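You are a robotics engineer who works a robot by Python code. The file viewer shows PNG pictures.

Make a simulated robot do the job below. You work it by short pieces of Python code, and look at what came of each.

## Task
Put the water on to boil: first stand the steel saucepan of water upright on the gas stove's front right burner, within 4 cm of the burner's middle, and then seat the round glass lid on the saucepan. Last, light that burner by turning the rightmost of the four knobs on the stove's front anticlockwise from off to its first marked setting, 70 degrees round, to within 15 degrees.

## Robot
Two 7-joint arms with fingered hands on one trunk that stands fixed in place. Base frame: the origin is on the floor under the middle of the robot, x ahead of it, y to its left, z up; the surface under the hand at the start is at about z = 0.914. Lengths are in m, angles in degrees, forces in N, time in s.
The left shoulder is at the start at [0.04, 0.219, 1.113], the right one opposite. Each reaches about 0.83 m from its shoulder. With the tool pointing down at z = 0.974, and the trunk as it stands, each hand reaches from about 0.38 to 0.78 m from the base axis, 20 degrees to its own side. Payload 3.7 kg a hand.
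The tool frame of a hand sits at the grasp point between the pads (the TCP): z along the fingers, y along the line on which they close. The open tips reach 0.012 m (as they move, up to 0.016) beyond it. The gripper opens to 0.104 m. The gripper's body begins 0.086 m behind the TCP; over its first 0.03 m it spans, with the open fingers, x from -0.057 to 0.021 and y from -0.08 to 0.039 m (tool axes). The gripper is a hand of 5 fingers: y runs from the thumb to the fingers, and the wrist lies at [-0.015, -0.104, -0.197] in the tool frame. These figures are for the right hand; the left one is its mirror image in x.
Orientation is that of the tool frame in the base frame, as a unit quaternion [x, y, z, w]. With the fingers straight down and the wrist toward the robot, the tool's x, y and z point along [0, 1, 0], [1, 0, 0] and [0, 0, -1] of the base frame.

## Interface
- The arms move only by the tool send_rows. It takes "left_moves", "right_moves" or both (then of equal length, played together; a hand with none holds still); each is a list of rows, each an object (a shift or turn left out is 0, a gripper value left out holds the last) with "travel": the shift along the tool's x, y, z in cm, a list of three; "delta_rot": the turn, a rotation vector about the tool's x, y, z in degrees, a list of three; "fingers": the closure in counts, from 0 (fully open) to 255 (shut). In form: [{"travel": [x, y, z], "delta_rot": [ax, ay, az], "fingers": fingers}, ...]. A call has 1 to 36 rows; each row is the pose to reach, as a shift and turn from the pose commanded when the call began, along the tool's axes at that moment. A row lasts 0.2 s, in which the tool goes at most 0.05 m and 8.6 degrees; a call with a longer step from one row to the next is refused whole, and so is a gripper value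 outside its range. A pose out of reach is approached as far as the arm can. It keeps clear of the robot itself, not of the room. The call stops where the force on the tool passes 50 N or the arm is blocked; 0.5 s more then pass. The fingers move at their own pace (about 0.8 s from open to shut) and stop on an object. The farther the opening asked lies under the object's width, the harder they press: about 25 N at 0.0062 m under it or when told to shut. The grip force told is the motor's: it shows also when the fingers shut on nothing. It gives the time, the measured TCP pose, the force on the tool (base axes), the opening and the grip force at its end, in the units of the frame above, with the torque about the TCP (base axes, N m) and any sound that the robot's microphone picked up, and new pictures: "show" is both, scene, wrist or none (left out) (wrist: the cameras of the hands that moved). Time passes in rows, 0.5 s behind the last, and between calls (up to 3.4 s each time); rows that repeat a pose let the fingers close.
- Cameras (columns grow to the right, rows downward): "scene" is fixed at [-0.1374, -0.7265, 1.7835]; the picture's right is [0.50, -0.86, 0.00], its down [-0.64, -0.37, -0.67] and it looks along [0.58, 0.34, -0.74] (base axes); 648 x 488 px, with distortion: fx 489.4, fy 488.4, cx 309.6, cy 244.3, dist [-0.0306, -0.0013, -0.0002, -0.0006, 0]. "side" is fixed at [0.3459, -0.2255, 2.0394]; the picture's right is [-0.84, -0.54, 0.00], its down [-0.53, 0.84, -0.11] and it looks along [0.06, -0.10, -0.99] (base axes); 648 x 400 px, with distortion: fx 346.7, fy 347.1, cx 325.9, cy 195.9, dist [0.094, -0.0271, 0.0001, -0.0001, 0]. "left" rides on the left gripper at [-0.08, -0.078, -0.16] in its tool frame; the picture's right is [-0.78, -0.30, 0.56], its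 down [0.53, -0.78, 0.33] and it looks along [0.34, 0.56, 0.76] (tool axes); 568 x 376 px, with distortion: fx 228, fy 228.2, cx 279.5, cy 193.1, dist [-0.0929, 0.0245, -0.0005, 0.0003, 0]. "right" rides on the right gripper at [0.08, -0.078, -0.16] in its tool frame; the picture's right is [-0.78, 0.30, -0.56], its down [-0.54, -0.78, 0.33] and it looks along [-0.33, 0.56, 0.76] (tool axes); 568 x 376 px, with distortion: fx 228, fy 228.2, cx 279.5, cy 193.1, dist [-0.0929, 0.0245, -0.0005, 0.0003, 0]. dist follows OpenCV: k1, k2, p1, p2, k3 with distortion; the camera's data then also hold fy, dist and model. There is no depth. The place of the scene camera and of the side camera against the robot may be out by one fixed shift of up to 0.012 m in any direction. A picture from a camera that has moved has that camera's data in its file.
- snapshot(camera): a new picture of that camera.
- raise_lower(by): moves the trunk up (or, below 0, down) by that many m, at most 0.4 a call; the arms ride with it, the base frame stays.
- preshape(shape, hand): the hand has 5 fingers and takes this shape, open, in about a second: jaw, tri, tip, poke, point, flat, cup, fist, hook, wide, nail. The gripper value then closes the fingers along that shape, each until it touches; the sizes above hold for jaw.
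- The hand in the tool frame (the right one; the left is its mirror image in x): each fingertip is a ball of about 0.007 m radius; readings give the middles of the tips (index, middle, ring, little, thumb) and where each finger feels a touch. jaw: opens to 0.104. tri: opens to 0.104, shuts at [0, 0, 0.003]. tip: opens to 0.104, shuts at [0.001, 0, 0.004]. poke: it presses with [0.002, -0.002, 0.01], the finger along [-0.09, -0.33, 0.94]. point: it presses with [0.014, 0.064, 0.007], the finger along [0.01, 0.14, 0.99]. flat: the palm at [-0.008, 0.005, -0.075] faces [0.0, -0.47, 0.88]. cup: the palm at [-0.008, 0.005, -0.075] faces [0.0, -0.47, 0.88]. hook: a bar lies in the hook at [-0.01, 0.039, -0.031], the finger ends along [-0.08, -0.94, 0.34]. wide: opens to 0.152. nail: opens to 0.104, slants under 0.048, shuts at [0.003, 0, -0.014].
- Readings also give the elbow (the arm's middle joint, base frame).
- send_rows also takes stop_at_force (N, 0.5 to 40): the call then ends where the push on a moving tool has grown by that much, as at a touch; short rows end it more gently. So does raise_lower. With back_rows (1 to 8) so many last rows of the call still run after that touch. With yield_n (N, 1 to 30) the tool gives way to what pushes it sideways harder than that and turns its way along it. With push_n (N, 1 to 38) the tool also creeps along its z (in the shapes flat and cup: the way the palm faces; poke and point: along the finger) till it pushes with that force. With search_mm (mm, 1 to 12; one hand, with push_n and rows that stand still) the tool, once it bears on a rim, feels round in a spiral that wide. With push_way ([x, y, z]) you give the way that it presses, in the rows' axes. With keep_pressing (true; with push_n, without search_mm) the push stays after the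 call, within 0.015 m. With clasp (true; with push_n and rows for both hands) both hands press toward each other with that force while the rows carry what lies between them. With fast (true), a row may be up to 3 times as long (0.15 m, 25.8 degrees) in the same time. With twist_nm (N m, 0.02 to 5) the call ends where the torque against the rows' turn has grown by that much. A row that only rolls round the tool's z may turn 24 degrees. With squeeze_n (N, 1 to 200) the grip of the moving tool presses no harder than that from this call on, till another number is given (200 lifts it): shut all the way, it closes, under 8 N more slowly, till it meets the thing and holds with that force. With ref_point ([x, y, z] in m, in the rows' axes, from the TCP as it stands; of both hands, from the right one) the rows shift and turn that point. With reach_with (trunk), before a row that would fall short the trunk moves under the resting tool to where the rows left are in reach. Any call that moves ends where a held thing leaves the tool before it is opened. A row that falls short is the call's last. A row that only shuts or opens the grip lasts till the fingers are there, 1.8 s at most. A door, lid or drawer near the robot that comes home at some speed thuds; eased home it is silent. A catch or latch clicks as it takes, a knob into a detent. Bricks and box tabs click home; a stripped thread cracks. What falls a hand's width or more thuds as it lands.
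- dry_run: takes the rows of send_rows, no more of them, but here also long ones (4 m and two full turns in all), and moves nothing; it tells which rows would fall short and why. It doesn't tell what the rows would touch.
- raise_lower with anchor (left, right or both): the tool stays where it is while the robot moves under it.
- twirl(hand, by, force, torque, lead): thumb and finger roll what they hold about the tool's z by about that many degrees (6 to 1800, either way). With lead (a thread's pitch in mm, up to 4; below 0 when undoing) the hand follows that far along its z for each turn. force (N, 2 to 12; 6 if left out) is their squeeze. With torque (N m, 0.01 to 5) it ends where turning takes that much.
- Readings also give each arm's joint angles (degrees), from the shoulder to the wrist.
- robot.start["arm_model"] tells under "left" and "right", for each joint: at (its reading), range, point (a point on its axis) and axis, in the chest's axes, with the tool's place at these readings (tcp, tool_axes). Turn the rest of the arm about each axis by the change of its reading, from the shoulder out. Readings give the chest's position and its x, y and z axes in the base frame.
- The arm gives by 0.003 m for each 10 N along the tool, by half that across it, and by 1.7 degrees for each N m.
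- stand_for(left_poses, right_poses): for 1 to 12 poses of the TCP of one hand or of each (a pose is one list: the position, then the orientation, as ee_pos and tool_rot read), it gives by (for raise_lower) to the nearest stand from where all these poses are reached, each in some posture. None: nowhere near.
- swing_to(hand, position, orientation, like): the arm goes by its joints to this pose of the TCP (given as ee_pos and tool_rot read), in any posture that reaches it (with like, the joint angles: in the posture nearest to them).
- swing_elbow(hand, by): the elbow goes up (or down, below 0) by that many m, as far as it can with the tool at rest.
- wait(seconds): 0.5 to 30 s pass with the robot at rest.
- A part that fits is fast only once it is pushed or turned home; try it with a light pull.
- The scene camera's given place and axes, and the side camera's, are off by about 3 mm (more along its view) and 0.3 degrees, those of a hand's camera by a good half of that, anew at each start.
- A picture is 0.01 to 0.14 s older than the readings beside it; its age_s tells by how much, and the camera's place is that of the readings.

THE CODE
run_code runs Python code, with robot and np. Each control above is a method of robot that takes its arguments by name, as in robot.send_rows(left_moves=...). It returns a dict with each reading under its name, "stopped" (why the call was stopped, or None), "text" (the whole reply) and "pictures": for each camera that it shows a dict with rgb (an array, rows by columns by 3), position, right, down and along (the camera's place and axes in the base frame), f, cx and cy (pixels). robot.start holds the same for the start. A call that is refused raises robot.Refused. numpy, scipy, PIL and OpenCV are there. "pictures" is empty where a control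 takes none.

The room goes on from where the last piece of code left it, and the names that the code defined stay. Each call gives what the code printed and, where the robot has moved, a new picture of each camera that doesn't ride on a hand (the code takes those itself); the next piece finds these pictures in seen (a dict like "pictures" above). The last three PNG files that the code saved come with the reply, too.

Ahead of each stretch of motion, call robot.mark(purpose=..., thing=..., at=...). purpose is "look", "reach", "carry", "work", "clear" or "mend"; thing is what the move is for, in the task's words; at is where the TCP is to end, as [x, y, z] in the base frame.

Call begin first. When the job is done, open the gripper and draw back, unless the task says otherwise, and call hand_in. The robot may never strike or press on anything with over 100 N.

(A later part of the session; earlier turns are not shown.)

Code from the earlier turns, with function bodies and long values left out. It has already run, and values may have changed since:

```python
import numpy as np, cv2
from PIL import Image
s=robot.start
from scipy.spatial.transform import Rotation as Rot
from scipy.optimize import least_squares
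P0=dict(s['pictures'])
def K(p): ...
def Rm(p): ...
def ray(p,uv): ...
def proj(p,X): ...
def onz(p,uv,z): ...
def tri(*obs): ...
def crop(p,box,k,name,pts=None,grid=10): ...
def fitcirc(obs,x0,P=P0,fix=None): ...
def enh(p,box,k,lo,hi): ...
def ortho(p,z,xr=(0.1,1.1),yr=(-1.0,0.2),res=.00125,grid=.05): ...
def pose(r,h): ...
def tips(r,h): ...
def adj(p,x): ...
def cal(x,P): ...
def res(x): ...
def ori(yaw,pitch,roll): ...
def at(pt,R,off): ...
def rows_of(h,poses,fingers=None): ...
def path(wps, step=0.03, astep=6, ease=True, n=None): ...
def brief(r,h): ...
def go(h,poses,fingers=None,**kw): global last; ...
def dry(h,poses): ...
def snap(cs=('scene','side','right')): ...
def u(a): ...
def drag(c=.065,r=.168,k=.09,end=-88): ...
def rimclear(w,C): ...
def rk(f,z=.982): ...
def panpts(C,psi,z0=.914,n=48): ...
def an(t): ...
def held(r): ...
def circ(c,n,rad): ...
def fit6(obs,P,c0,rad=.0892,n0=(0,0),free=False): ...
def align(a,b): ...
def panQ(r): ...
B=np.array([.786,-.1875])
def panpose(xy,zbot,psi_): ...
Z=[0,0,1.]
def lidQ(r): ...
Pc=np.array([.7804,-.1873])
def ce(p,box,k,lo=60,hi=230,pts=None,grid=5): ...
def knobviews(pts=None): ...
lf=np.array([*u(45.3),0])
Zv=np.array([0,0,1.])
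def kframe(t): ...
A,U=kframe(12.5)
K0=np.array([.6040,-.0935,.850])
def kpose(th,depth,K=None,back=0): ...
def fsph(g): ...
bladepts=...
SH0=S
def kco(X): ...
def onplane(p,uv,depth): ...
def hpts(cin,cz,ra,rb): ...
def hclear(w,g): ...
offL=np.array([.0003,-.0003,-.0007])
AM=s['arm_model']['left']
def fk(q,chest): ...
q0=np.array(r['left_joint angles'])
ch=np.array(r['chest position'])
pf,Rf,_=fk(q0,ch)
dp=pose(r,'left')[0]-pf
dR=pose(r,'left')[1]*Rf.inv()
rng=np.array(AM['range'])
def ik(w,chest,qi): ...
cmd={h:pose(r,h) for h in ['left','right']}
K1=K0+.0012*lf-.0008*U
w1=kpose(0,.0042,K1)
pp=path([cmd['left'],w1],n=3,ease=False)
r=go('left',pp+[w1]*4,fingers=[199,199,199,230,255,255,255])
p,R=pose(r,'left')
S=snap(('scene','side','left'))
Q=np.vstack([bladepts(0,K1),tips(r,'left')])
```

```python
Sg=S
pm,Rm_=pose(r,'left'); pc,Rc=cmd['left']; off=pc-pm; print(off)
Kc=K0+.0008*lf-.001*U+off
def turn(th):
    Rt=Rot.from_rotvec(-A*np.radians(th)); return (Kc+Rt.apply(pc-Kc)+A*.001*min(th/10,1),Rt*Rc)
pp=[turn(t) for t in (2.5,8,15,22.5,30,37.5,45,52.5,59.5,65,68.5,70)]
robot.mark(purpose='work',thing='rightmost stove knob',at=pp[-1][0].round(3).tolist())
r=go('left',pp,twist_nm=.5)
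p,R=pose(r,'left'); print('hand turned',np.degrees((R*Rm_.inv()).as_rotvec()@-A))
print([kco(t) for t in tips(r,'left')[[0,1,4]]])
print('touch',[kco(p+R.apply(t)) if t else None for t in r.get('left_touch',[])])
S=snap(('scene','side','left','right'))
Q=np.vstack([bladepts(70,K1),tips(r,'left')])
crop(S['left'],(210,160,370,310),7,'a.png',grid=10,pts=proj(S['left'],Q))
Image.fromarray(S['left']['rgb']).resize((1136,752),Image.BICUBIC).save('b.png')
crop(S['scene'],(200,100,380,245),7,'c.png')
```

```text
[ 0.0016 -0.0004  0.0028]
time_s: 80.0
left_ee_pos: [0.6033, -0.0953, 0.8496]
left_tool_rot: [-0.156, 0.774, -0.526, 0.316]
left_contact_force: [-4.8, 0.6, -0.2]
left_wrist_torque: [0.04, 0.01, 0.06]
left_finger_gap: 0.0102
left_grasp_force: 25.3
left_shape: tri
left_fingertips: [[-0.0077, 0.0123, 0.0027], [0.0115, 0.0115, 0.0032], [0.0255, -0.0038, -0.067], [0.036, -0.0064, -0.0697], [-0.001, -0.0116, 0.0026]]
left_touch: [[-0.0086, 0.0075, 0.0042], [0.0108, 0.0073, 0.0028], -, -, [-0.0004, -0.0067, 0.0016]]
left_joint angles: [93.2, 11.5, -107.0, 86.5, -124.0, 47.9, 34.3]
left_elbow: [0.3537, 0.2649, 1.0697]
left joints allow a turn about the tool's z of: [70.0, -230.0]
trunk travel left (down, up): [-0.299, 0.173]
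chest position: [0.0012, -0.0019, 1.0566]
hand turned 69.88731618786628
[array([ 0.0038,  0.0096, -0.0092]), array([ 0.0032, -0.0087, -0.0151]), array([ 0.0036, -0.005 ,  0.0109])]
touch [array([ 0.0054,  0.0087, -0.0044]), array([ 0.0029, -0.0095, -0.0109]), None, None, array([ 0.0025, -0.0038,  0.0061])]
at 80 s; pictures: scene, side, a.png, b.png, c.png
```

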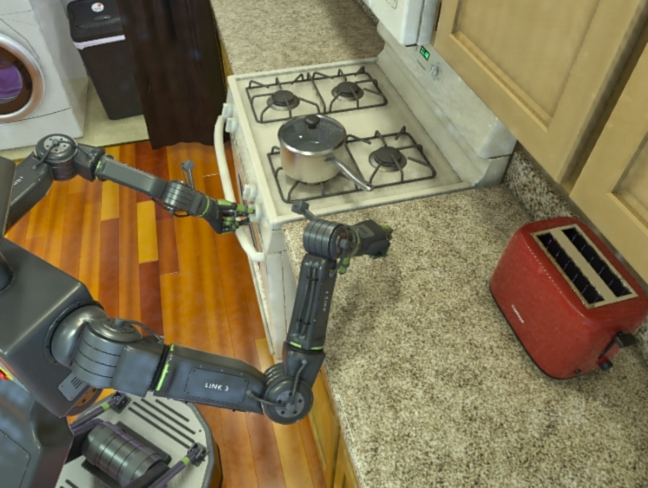

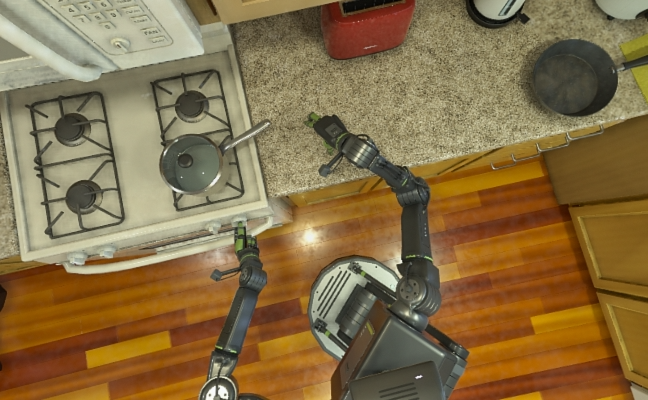

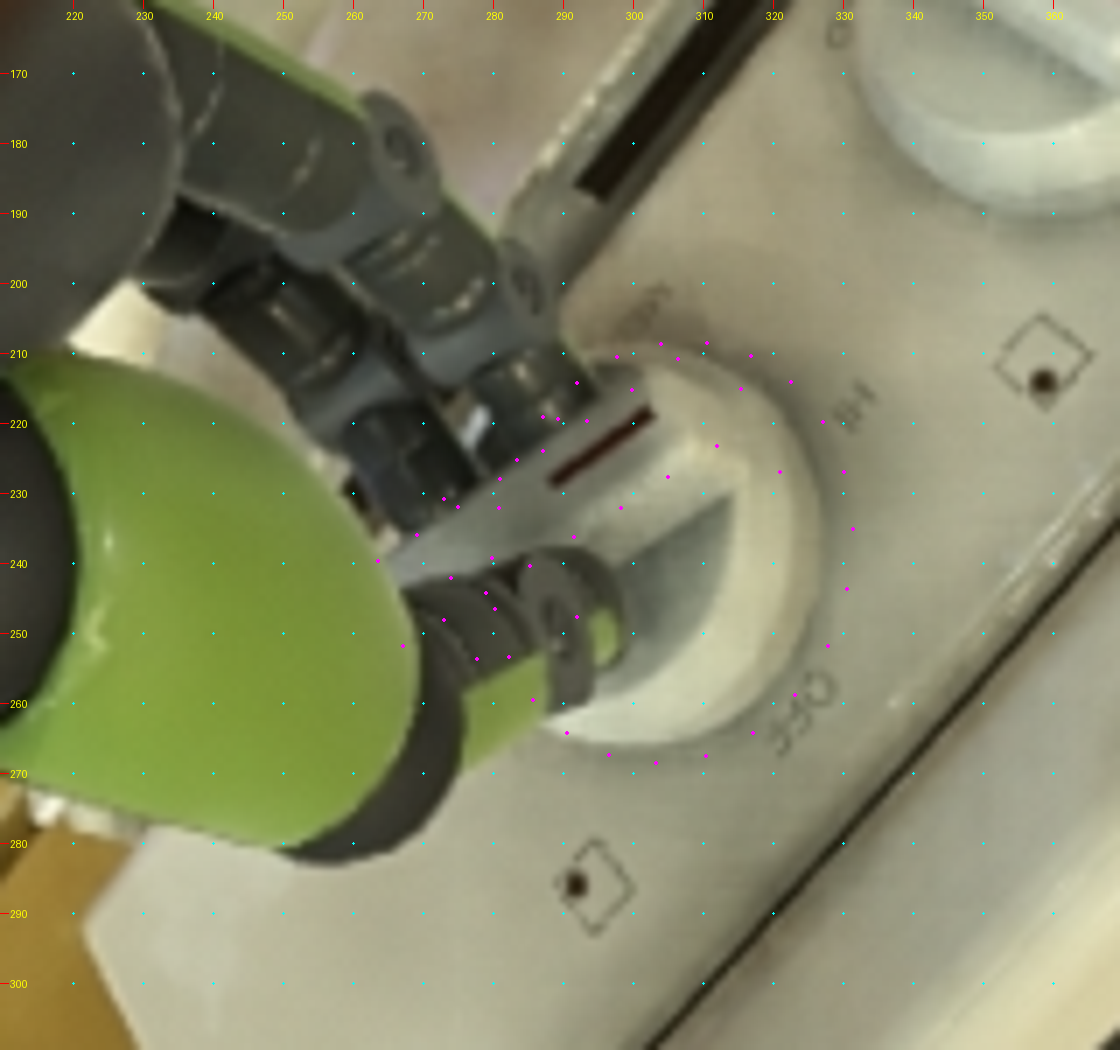

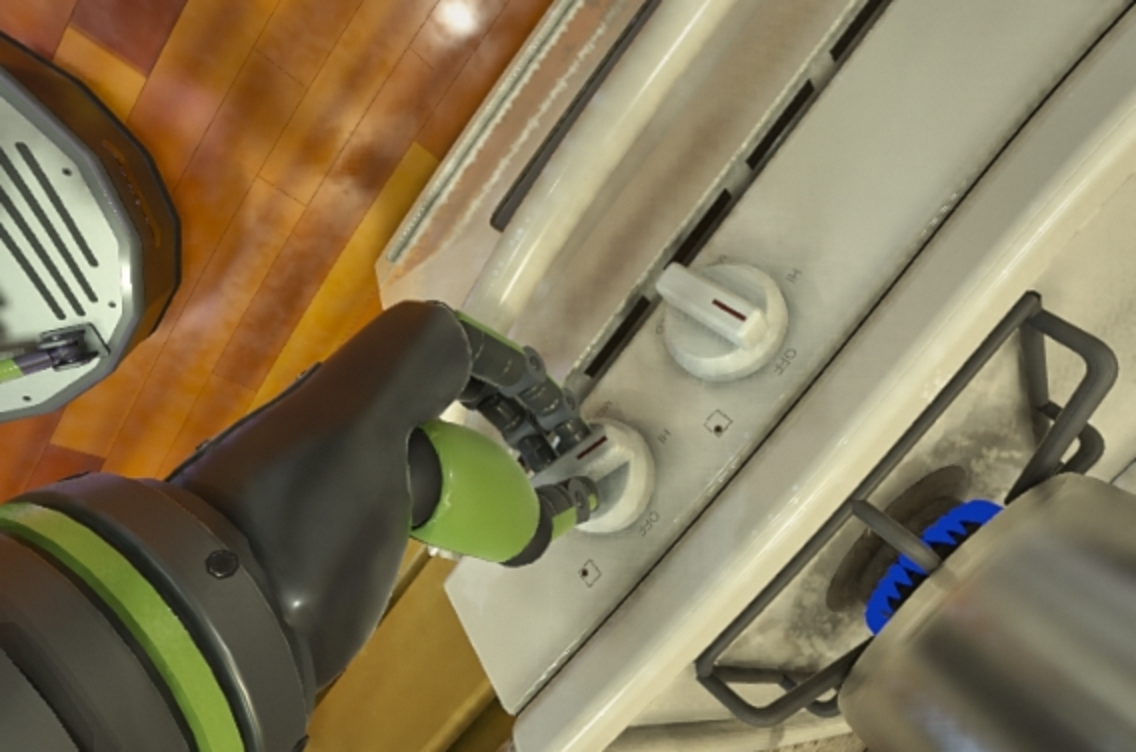

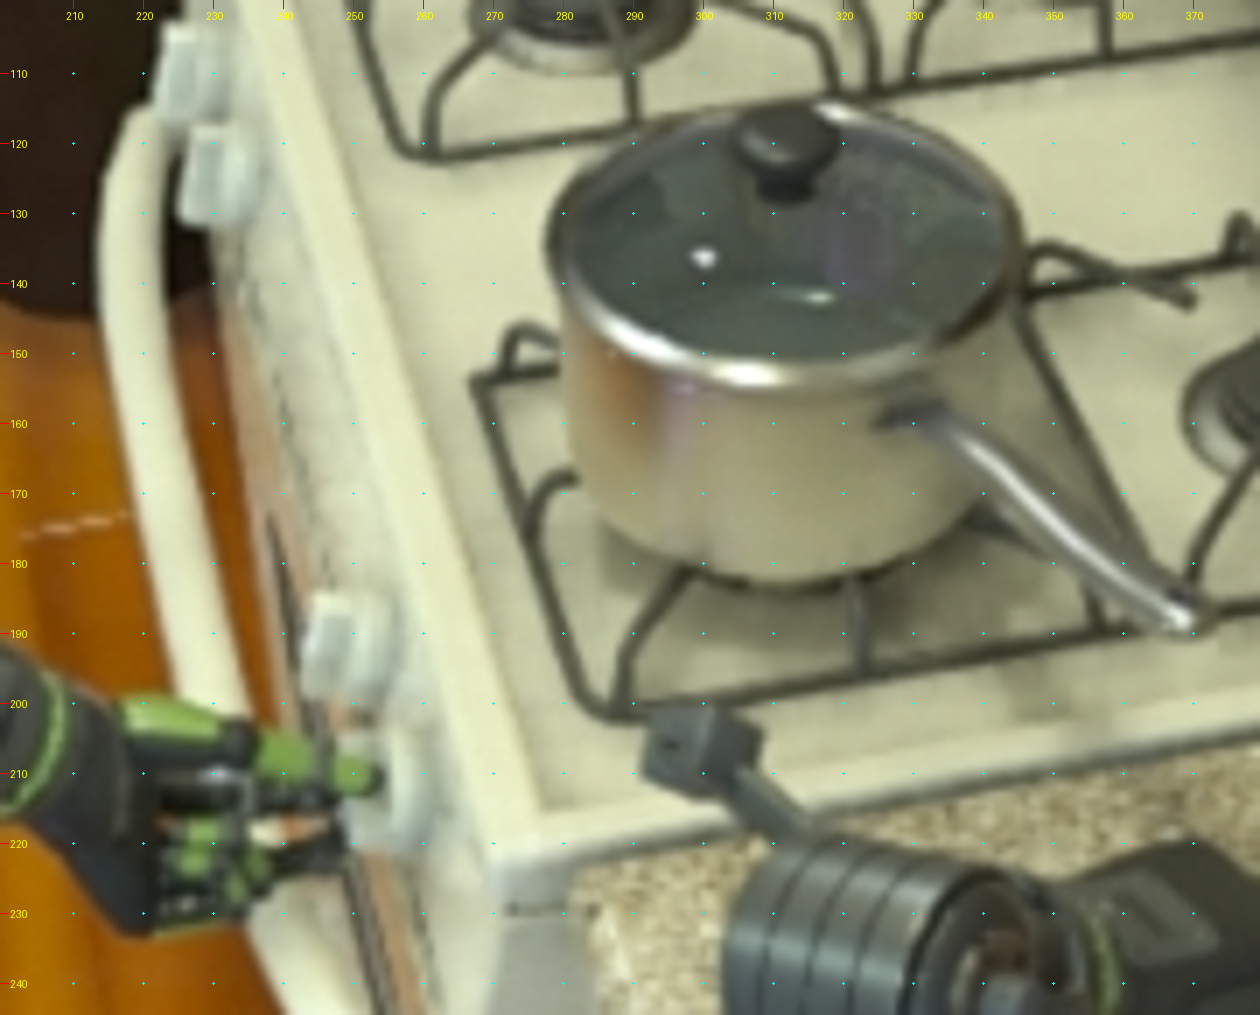

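```python
def markang(p,a,b):
    d=kco(onplane(p,b,0))-kco(onplane(p,a,0)); return round(np.degrees(np.arctan2(d[1],d[2])),1)
a0=markang(Sg['left'],(289.3,228.5),(303.8,219.2)); a1=markang(S['left'],(288.3,228.7),(302.3,218.3))
print('off',a0,markang(SH0['left'],(314.3,241.7),(326,234.5)),'now',a1,'neighbour',markang(S['left'],(357,150.5),(372,159.5)))
if abs(a1-a0-70)<8:
    p,R=cmd['left']
    end=p-A*.11+Zv*.035
    robot.mark(purpose='clear',thing='rightmost stove knob',at=end.round(3).tolist())
    r=go('left',[(p,R)],fingers=192)
    if not any(r.get('left_touch',[None])[:2]):
        pp=path([(p,R),(p-A*.03,R),(end,R)],n=8)
        r=go('left',pp,fingers=[192,192,192,180,140,80,30,0])
    S=snap(('scene','side','left','right'))
    crop(S['left'],(250,170,410,320),7,'a.png',grid=10,pts=proj(S['left'],bladepts(70,K1)[:16]))
    Image.fromarray(S['left']['rgb']).resize((1136,752),Image.BICUBIC).save('b.png')
    Image.fromarray(S['right']['rgb']).resize((1136,752),Image.BICUBIC).save('c.png')
```

```text
off -1.0 -2.2 now 73.2 neighbour -1.4
time_s: 82.1
left_ee_pos: [0.6029, -0.0956, 0.8492]
left_tool_rot: [-0.155, 0.773, -0.527, 0.316]
left_contact_force: [0.5, 0.6, -0.9]
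left_mean force: [-1.27, -0.17, 0.15]
left_wrist_torque: [0.0, 0.02, -0.01]
left_finger_gap: 0.0273
left_grasp_force: 0.0
left_shape: tri
left_fingertips: [[-0.0086, 0.0211, 0.0041], [0.0088, 0.0201, 0.0038], [0.025, -0.0058, -0.057], [0.037, -0.009, -0.0638], [-0.0002, -0.0209, 0.0025]]
left_joint angles: [93.2, 11.6, -107.1, 86.7, -124.4, 47.9, 34.6]
left_elbow: [0.3537, 0.2649, 1.0697]
left joints allow a turn about the tool's z of: [70.0, -230.0]
trunk travel left (down, up): [-0.295, 0.176]
chest position: [0.0017, -0.002, 1.0566]
time_s: 84.3
left_ee_pos: [0.527, -0.0193, 0.9105]
left_tool_rot: [-0.155, 0.773, -0.527, 0.316]
left_contact_force: [-0.4, -0.1, 0.4]
left_wrist_torque: [0.0, 0.02, -0.01]
left_finger_gap: 0.098
left_grasp_force: 0.0
left_shape: tri
left_fingertips: [[-0.0091, 0.0551, 0.0036], [0.0093, 0.059, 0.0039], [0.0243, -0.0072, -0.056], [0.0376, -0.0078, -0.0622], [0.0003, -0.0586, 0.0018]]
left_joint angles: [102.5, 28.8, -105.1, 114.0, -123.4, 56.2, 40.2]
left_elbow: [0.3236, 0.3559, 1.1114]
left joints allow a turn about the tool's z of: [60.0, -250.0]
trunk travel left (down, up): [-0.295, 0.176]
chest position: [0.0016, -0.0009, 1.0543]
at 87 s; pictures: scene, side, a.png, b.png, c.png
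```

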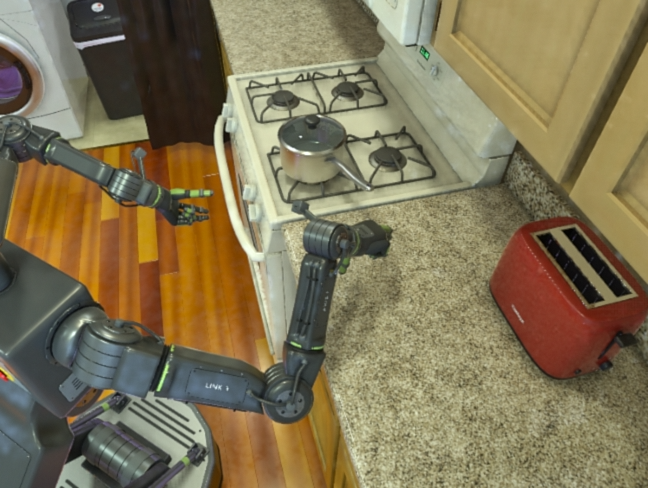

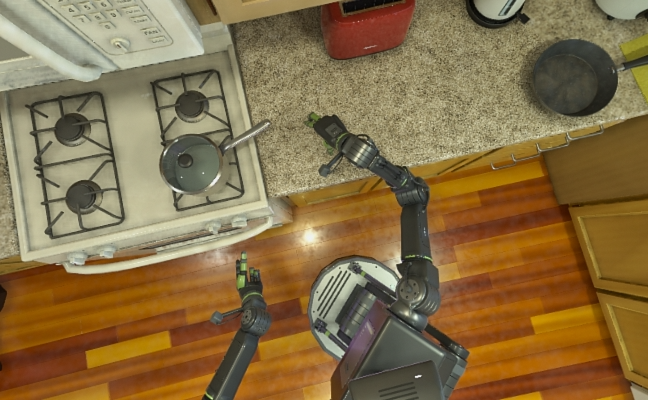

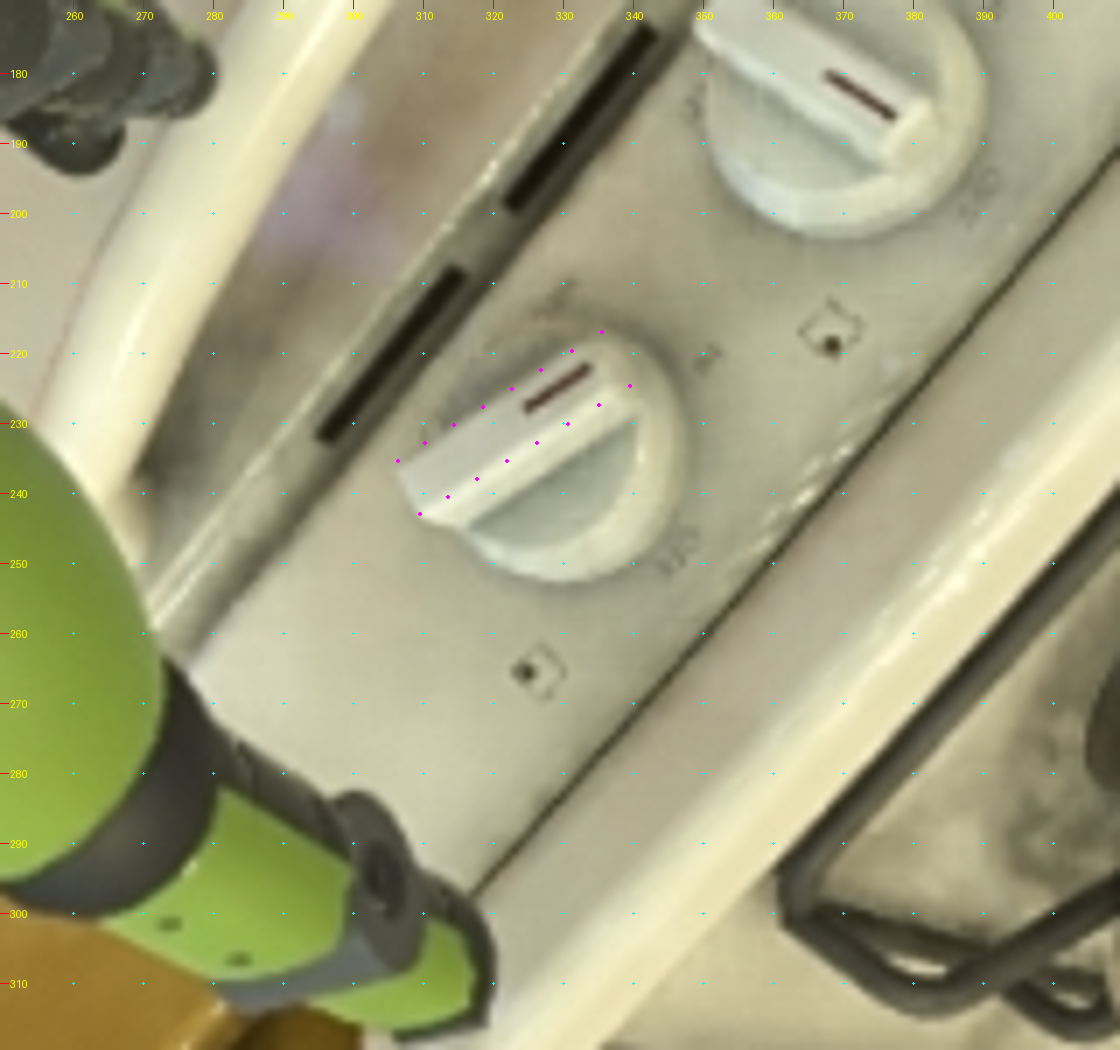

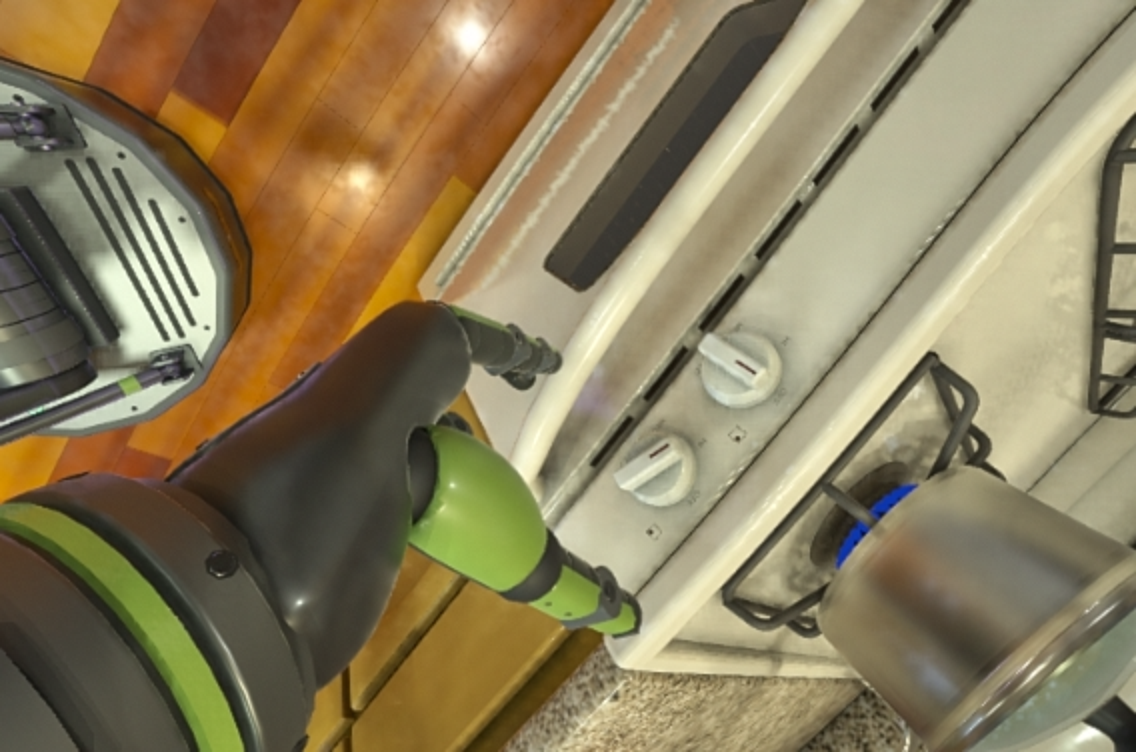

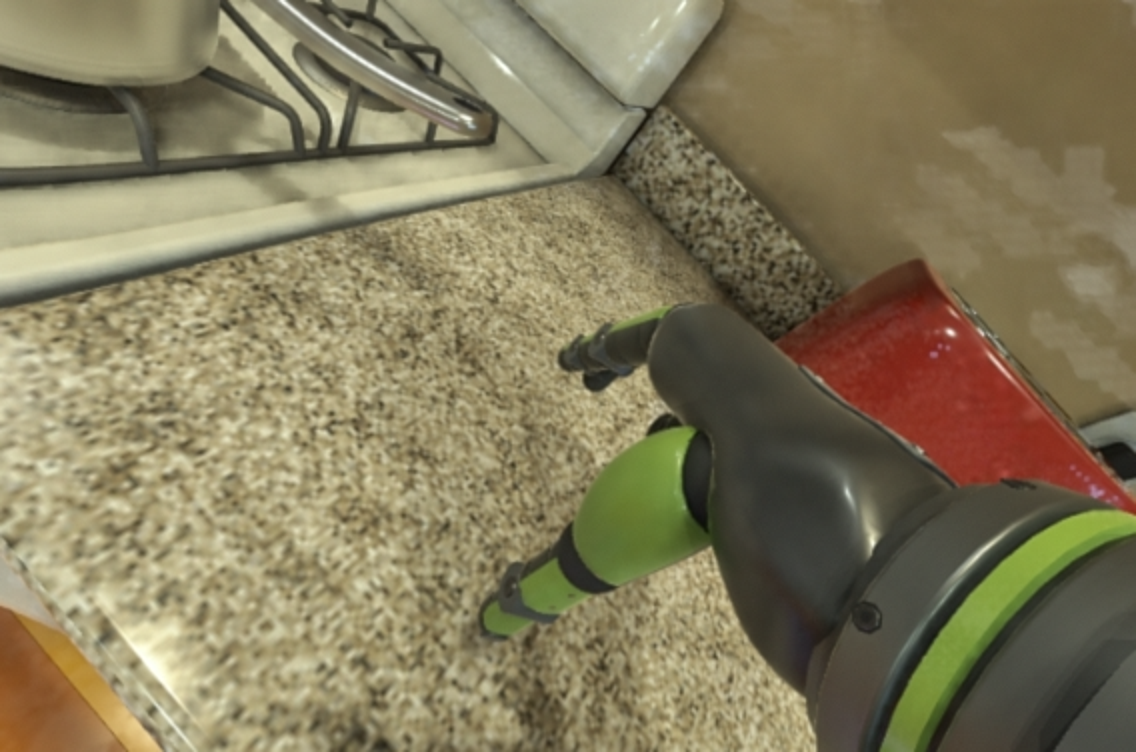

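```python
print('knob',markang(S['left'],(324.5,228),(333.7,222)),'neighbour',markang(S['left'],(367.3,180),(377.3,186.3)))
Q=np.vstack([circ(np.array([*Pc,1.035]),Z,.0905)[::15],circ(np.array([*Pc,1.079]),Z,.0205)[::40]])
W=Image.new('RGB',(1400,720))
W.paste(crop(S['scene'],(268,102,355,190),8,None,pts=proj(S['scene'],Q),grid=0),(0,0))
W.paste(crop(S['side'],(150,122,237,210),8,None,pts=proj(S['side'],Q),grid=0),(700,0)); W.save('a.png')
print('lid knob',tri((S['scene'],(311.5,119)),(S['side'],(184.5,160))),'pan off burner',np.linalg.norm(Pc-B))
W=Image.new('RGB',(1296,888))
for i,Pp in enumerate([P0,S]):
    W.paste(Image.fromarray(Pp['scene']['rgb']),(648*i,0)); W.paste(Image.fromarray(Pp['side']['rgb']),(648*i,488))
W.save('b.png')
```

```text
knob 71.2 neighbour 0.7
lid knob (array([ 0.7802, -0.1886,  1.0803]), [[0.3, -0.1], [0.1, 0.3]]) pan off burner 0.0056035702904488095
at 87 s; pictures: a.png, b.png
```

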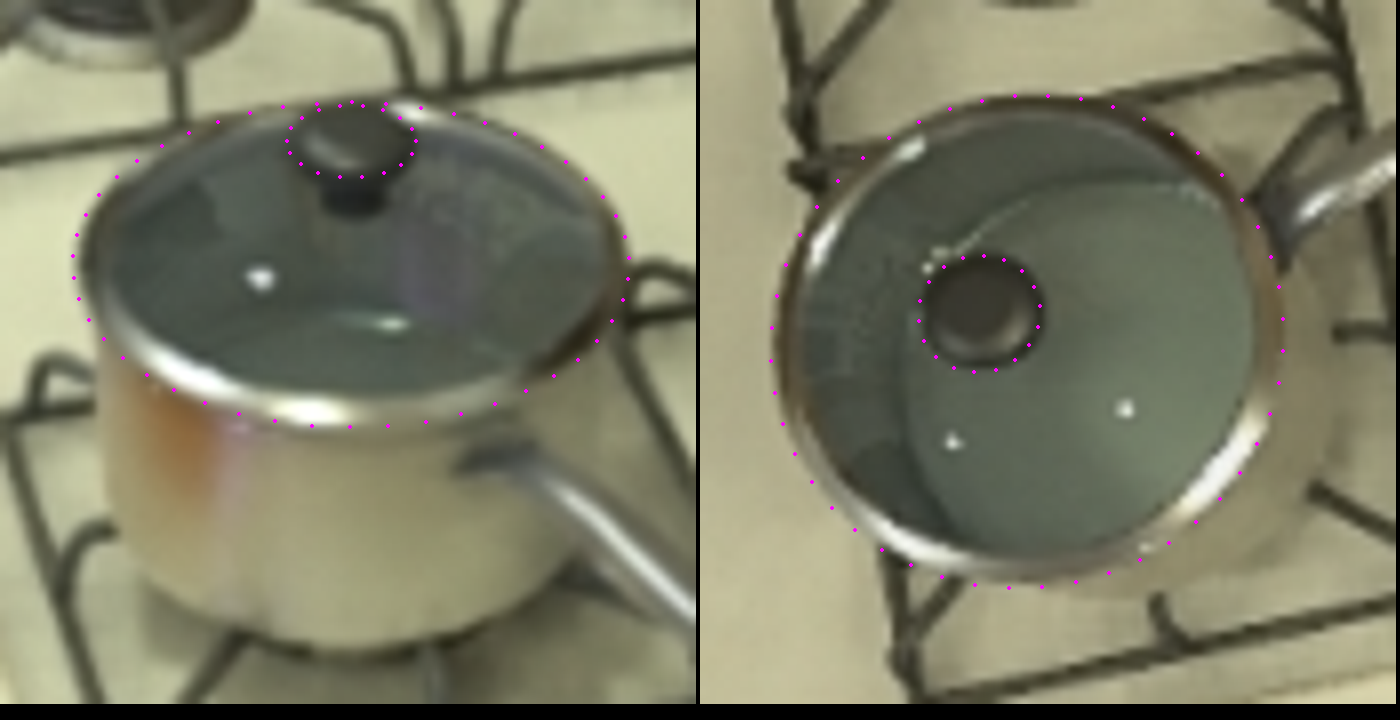

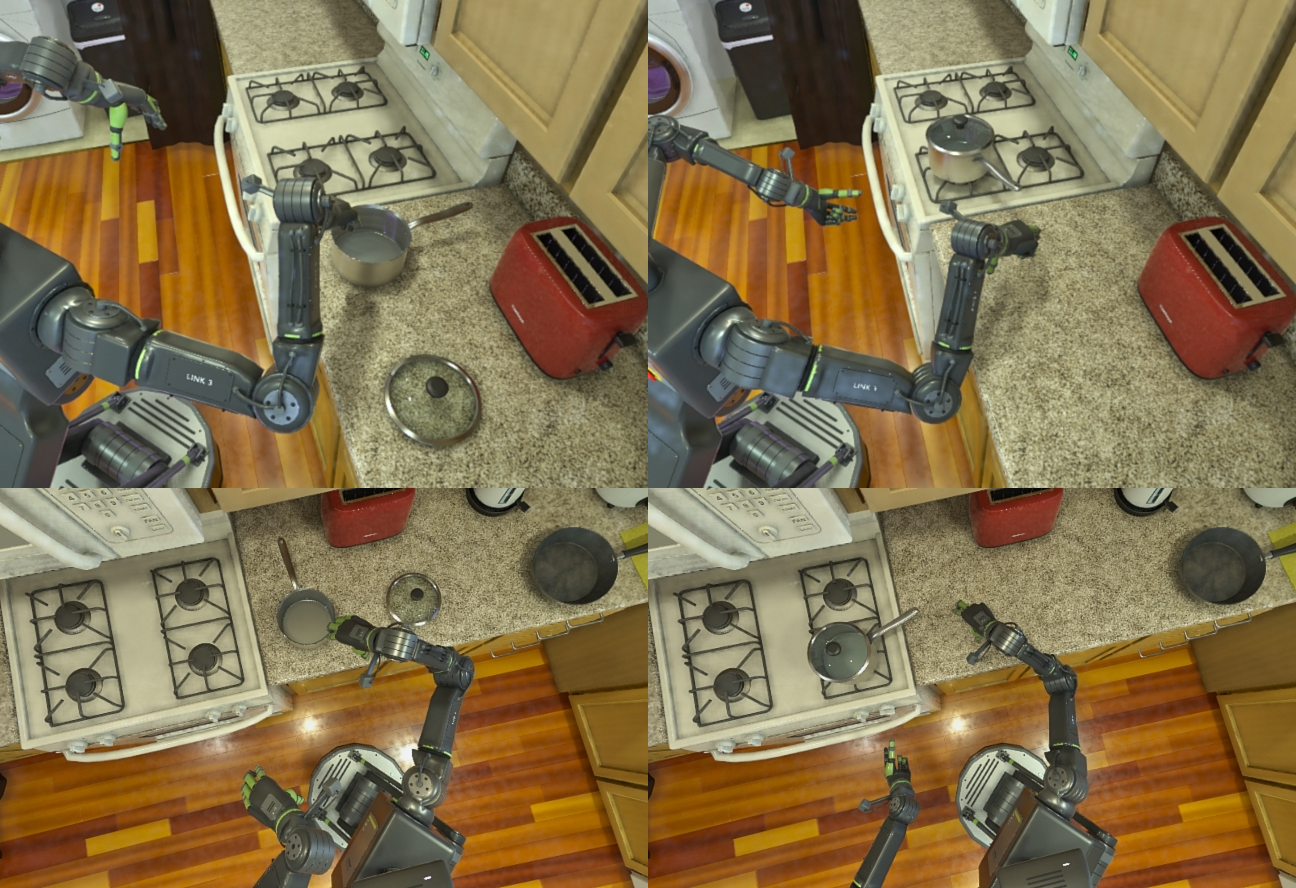

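Request:
hand_in()

```text
Handed in.
```

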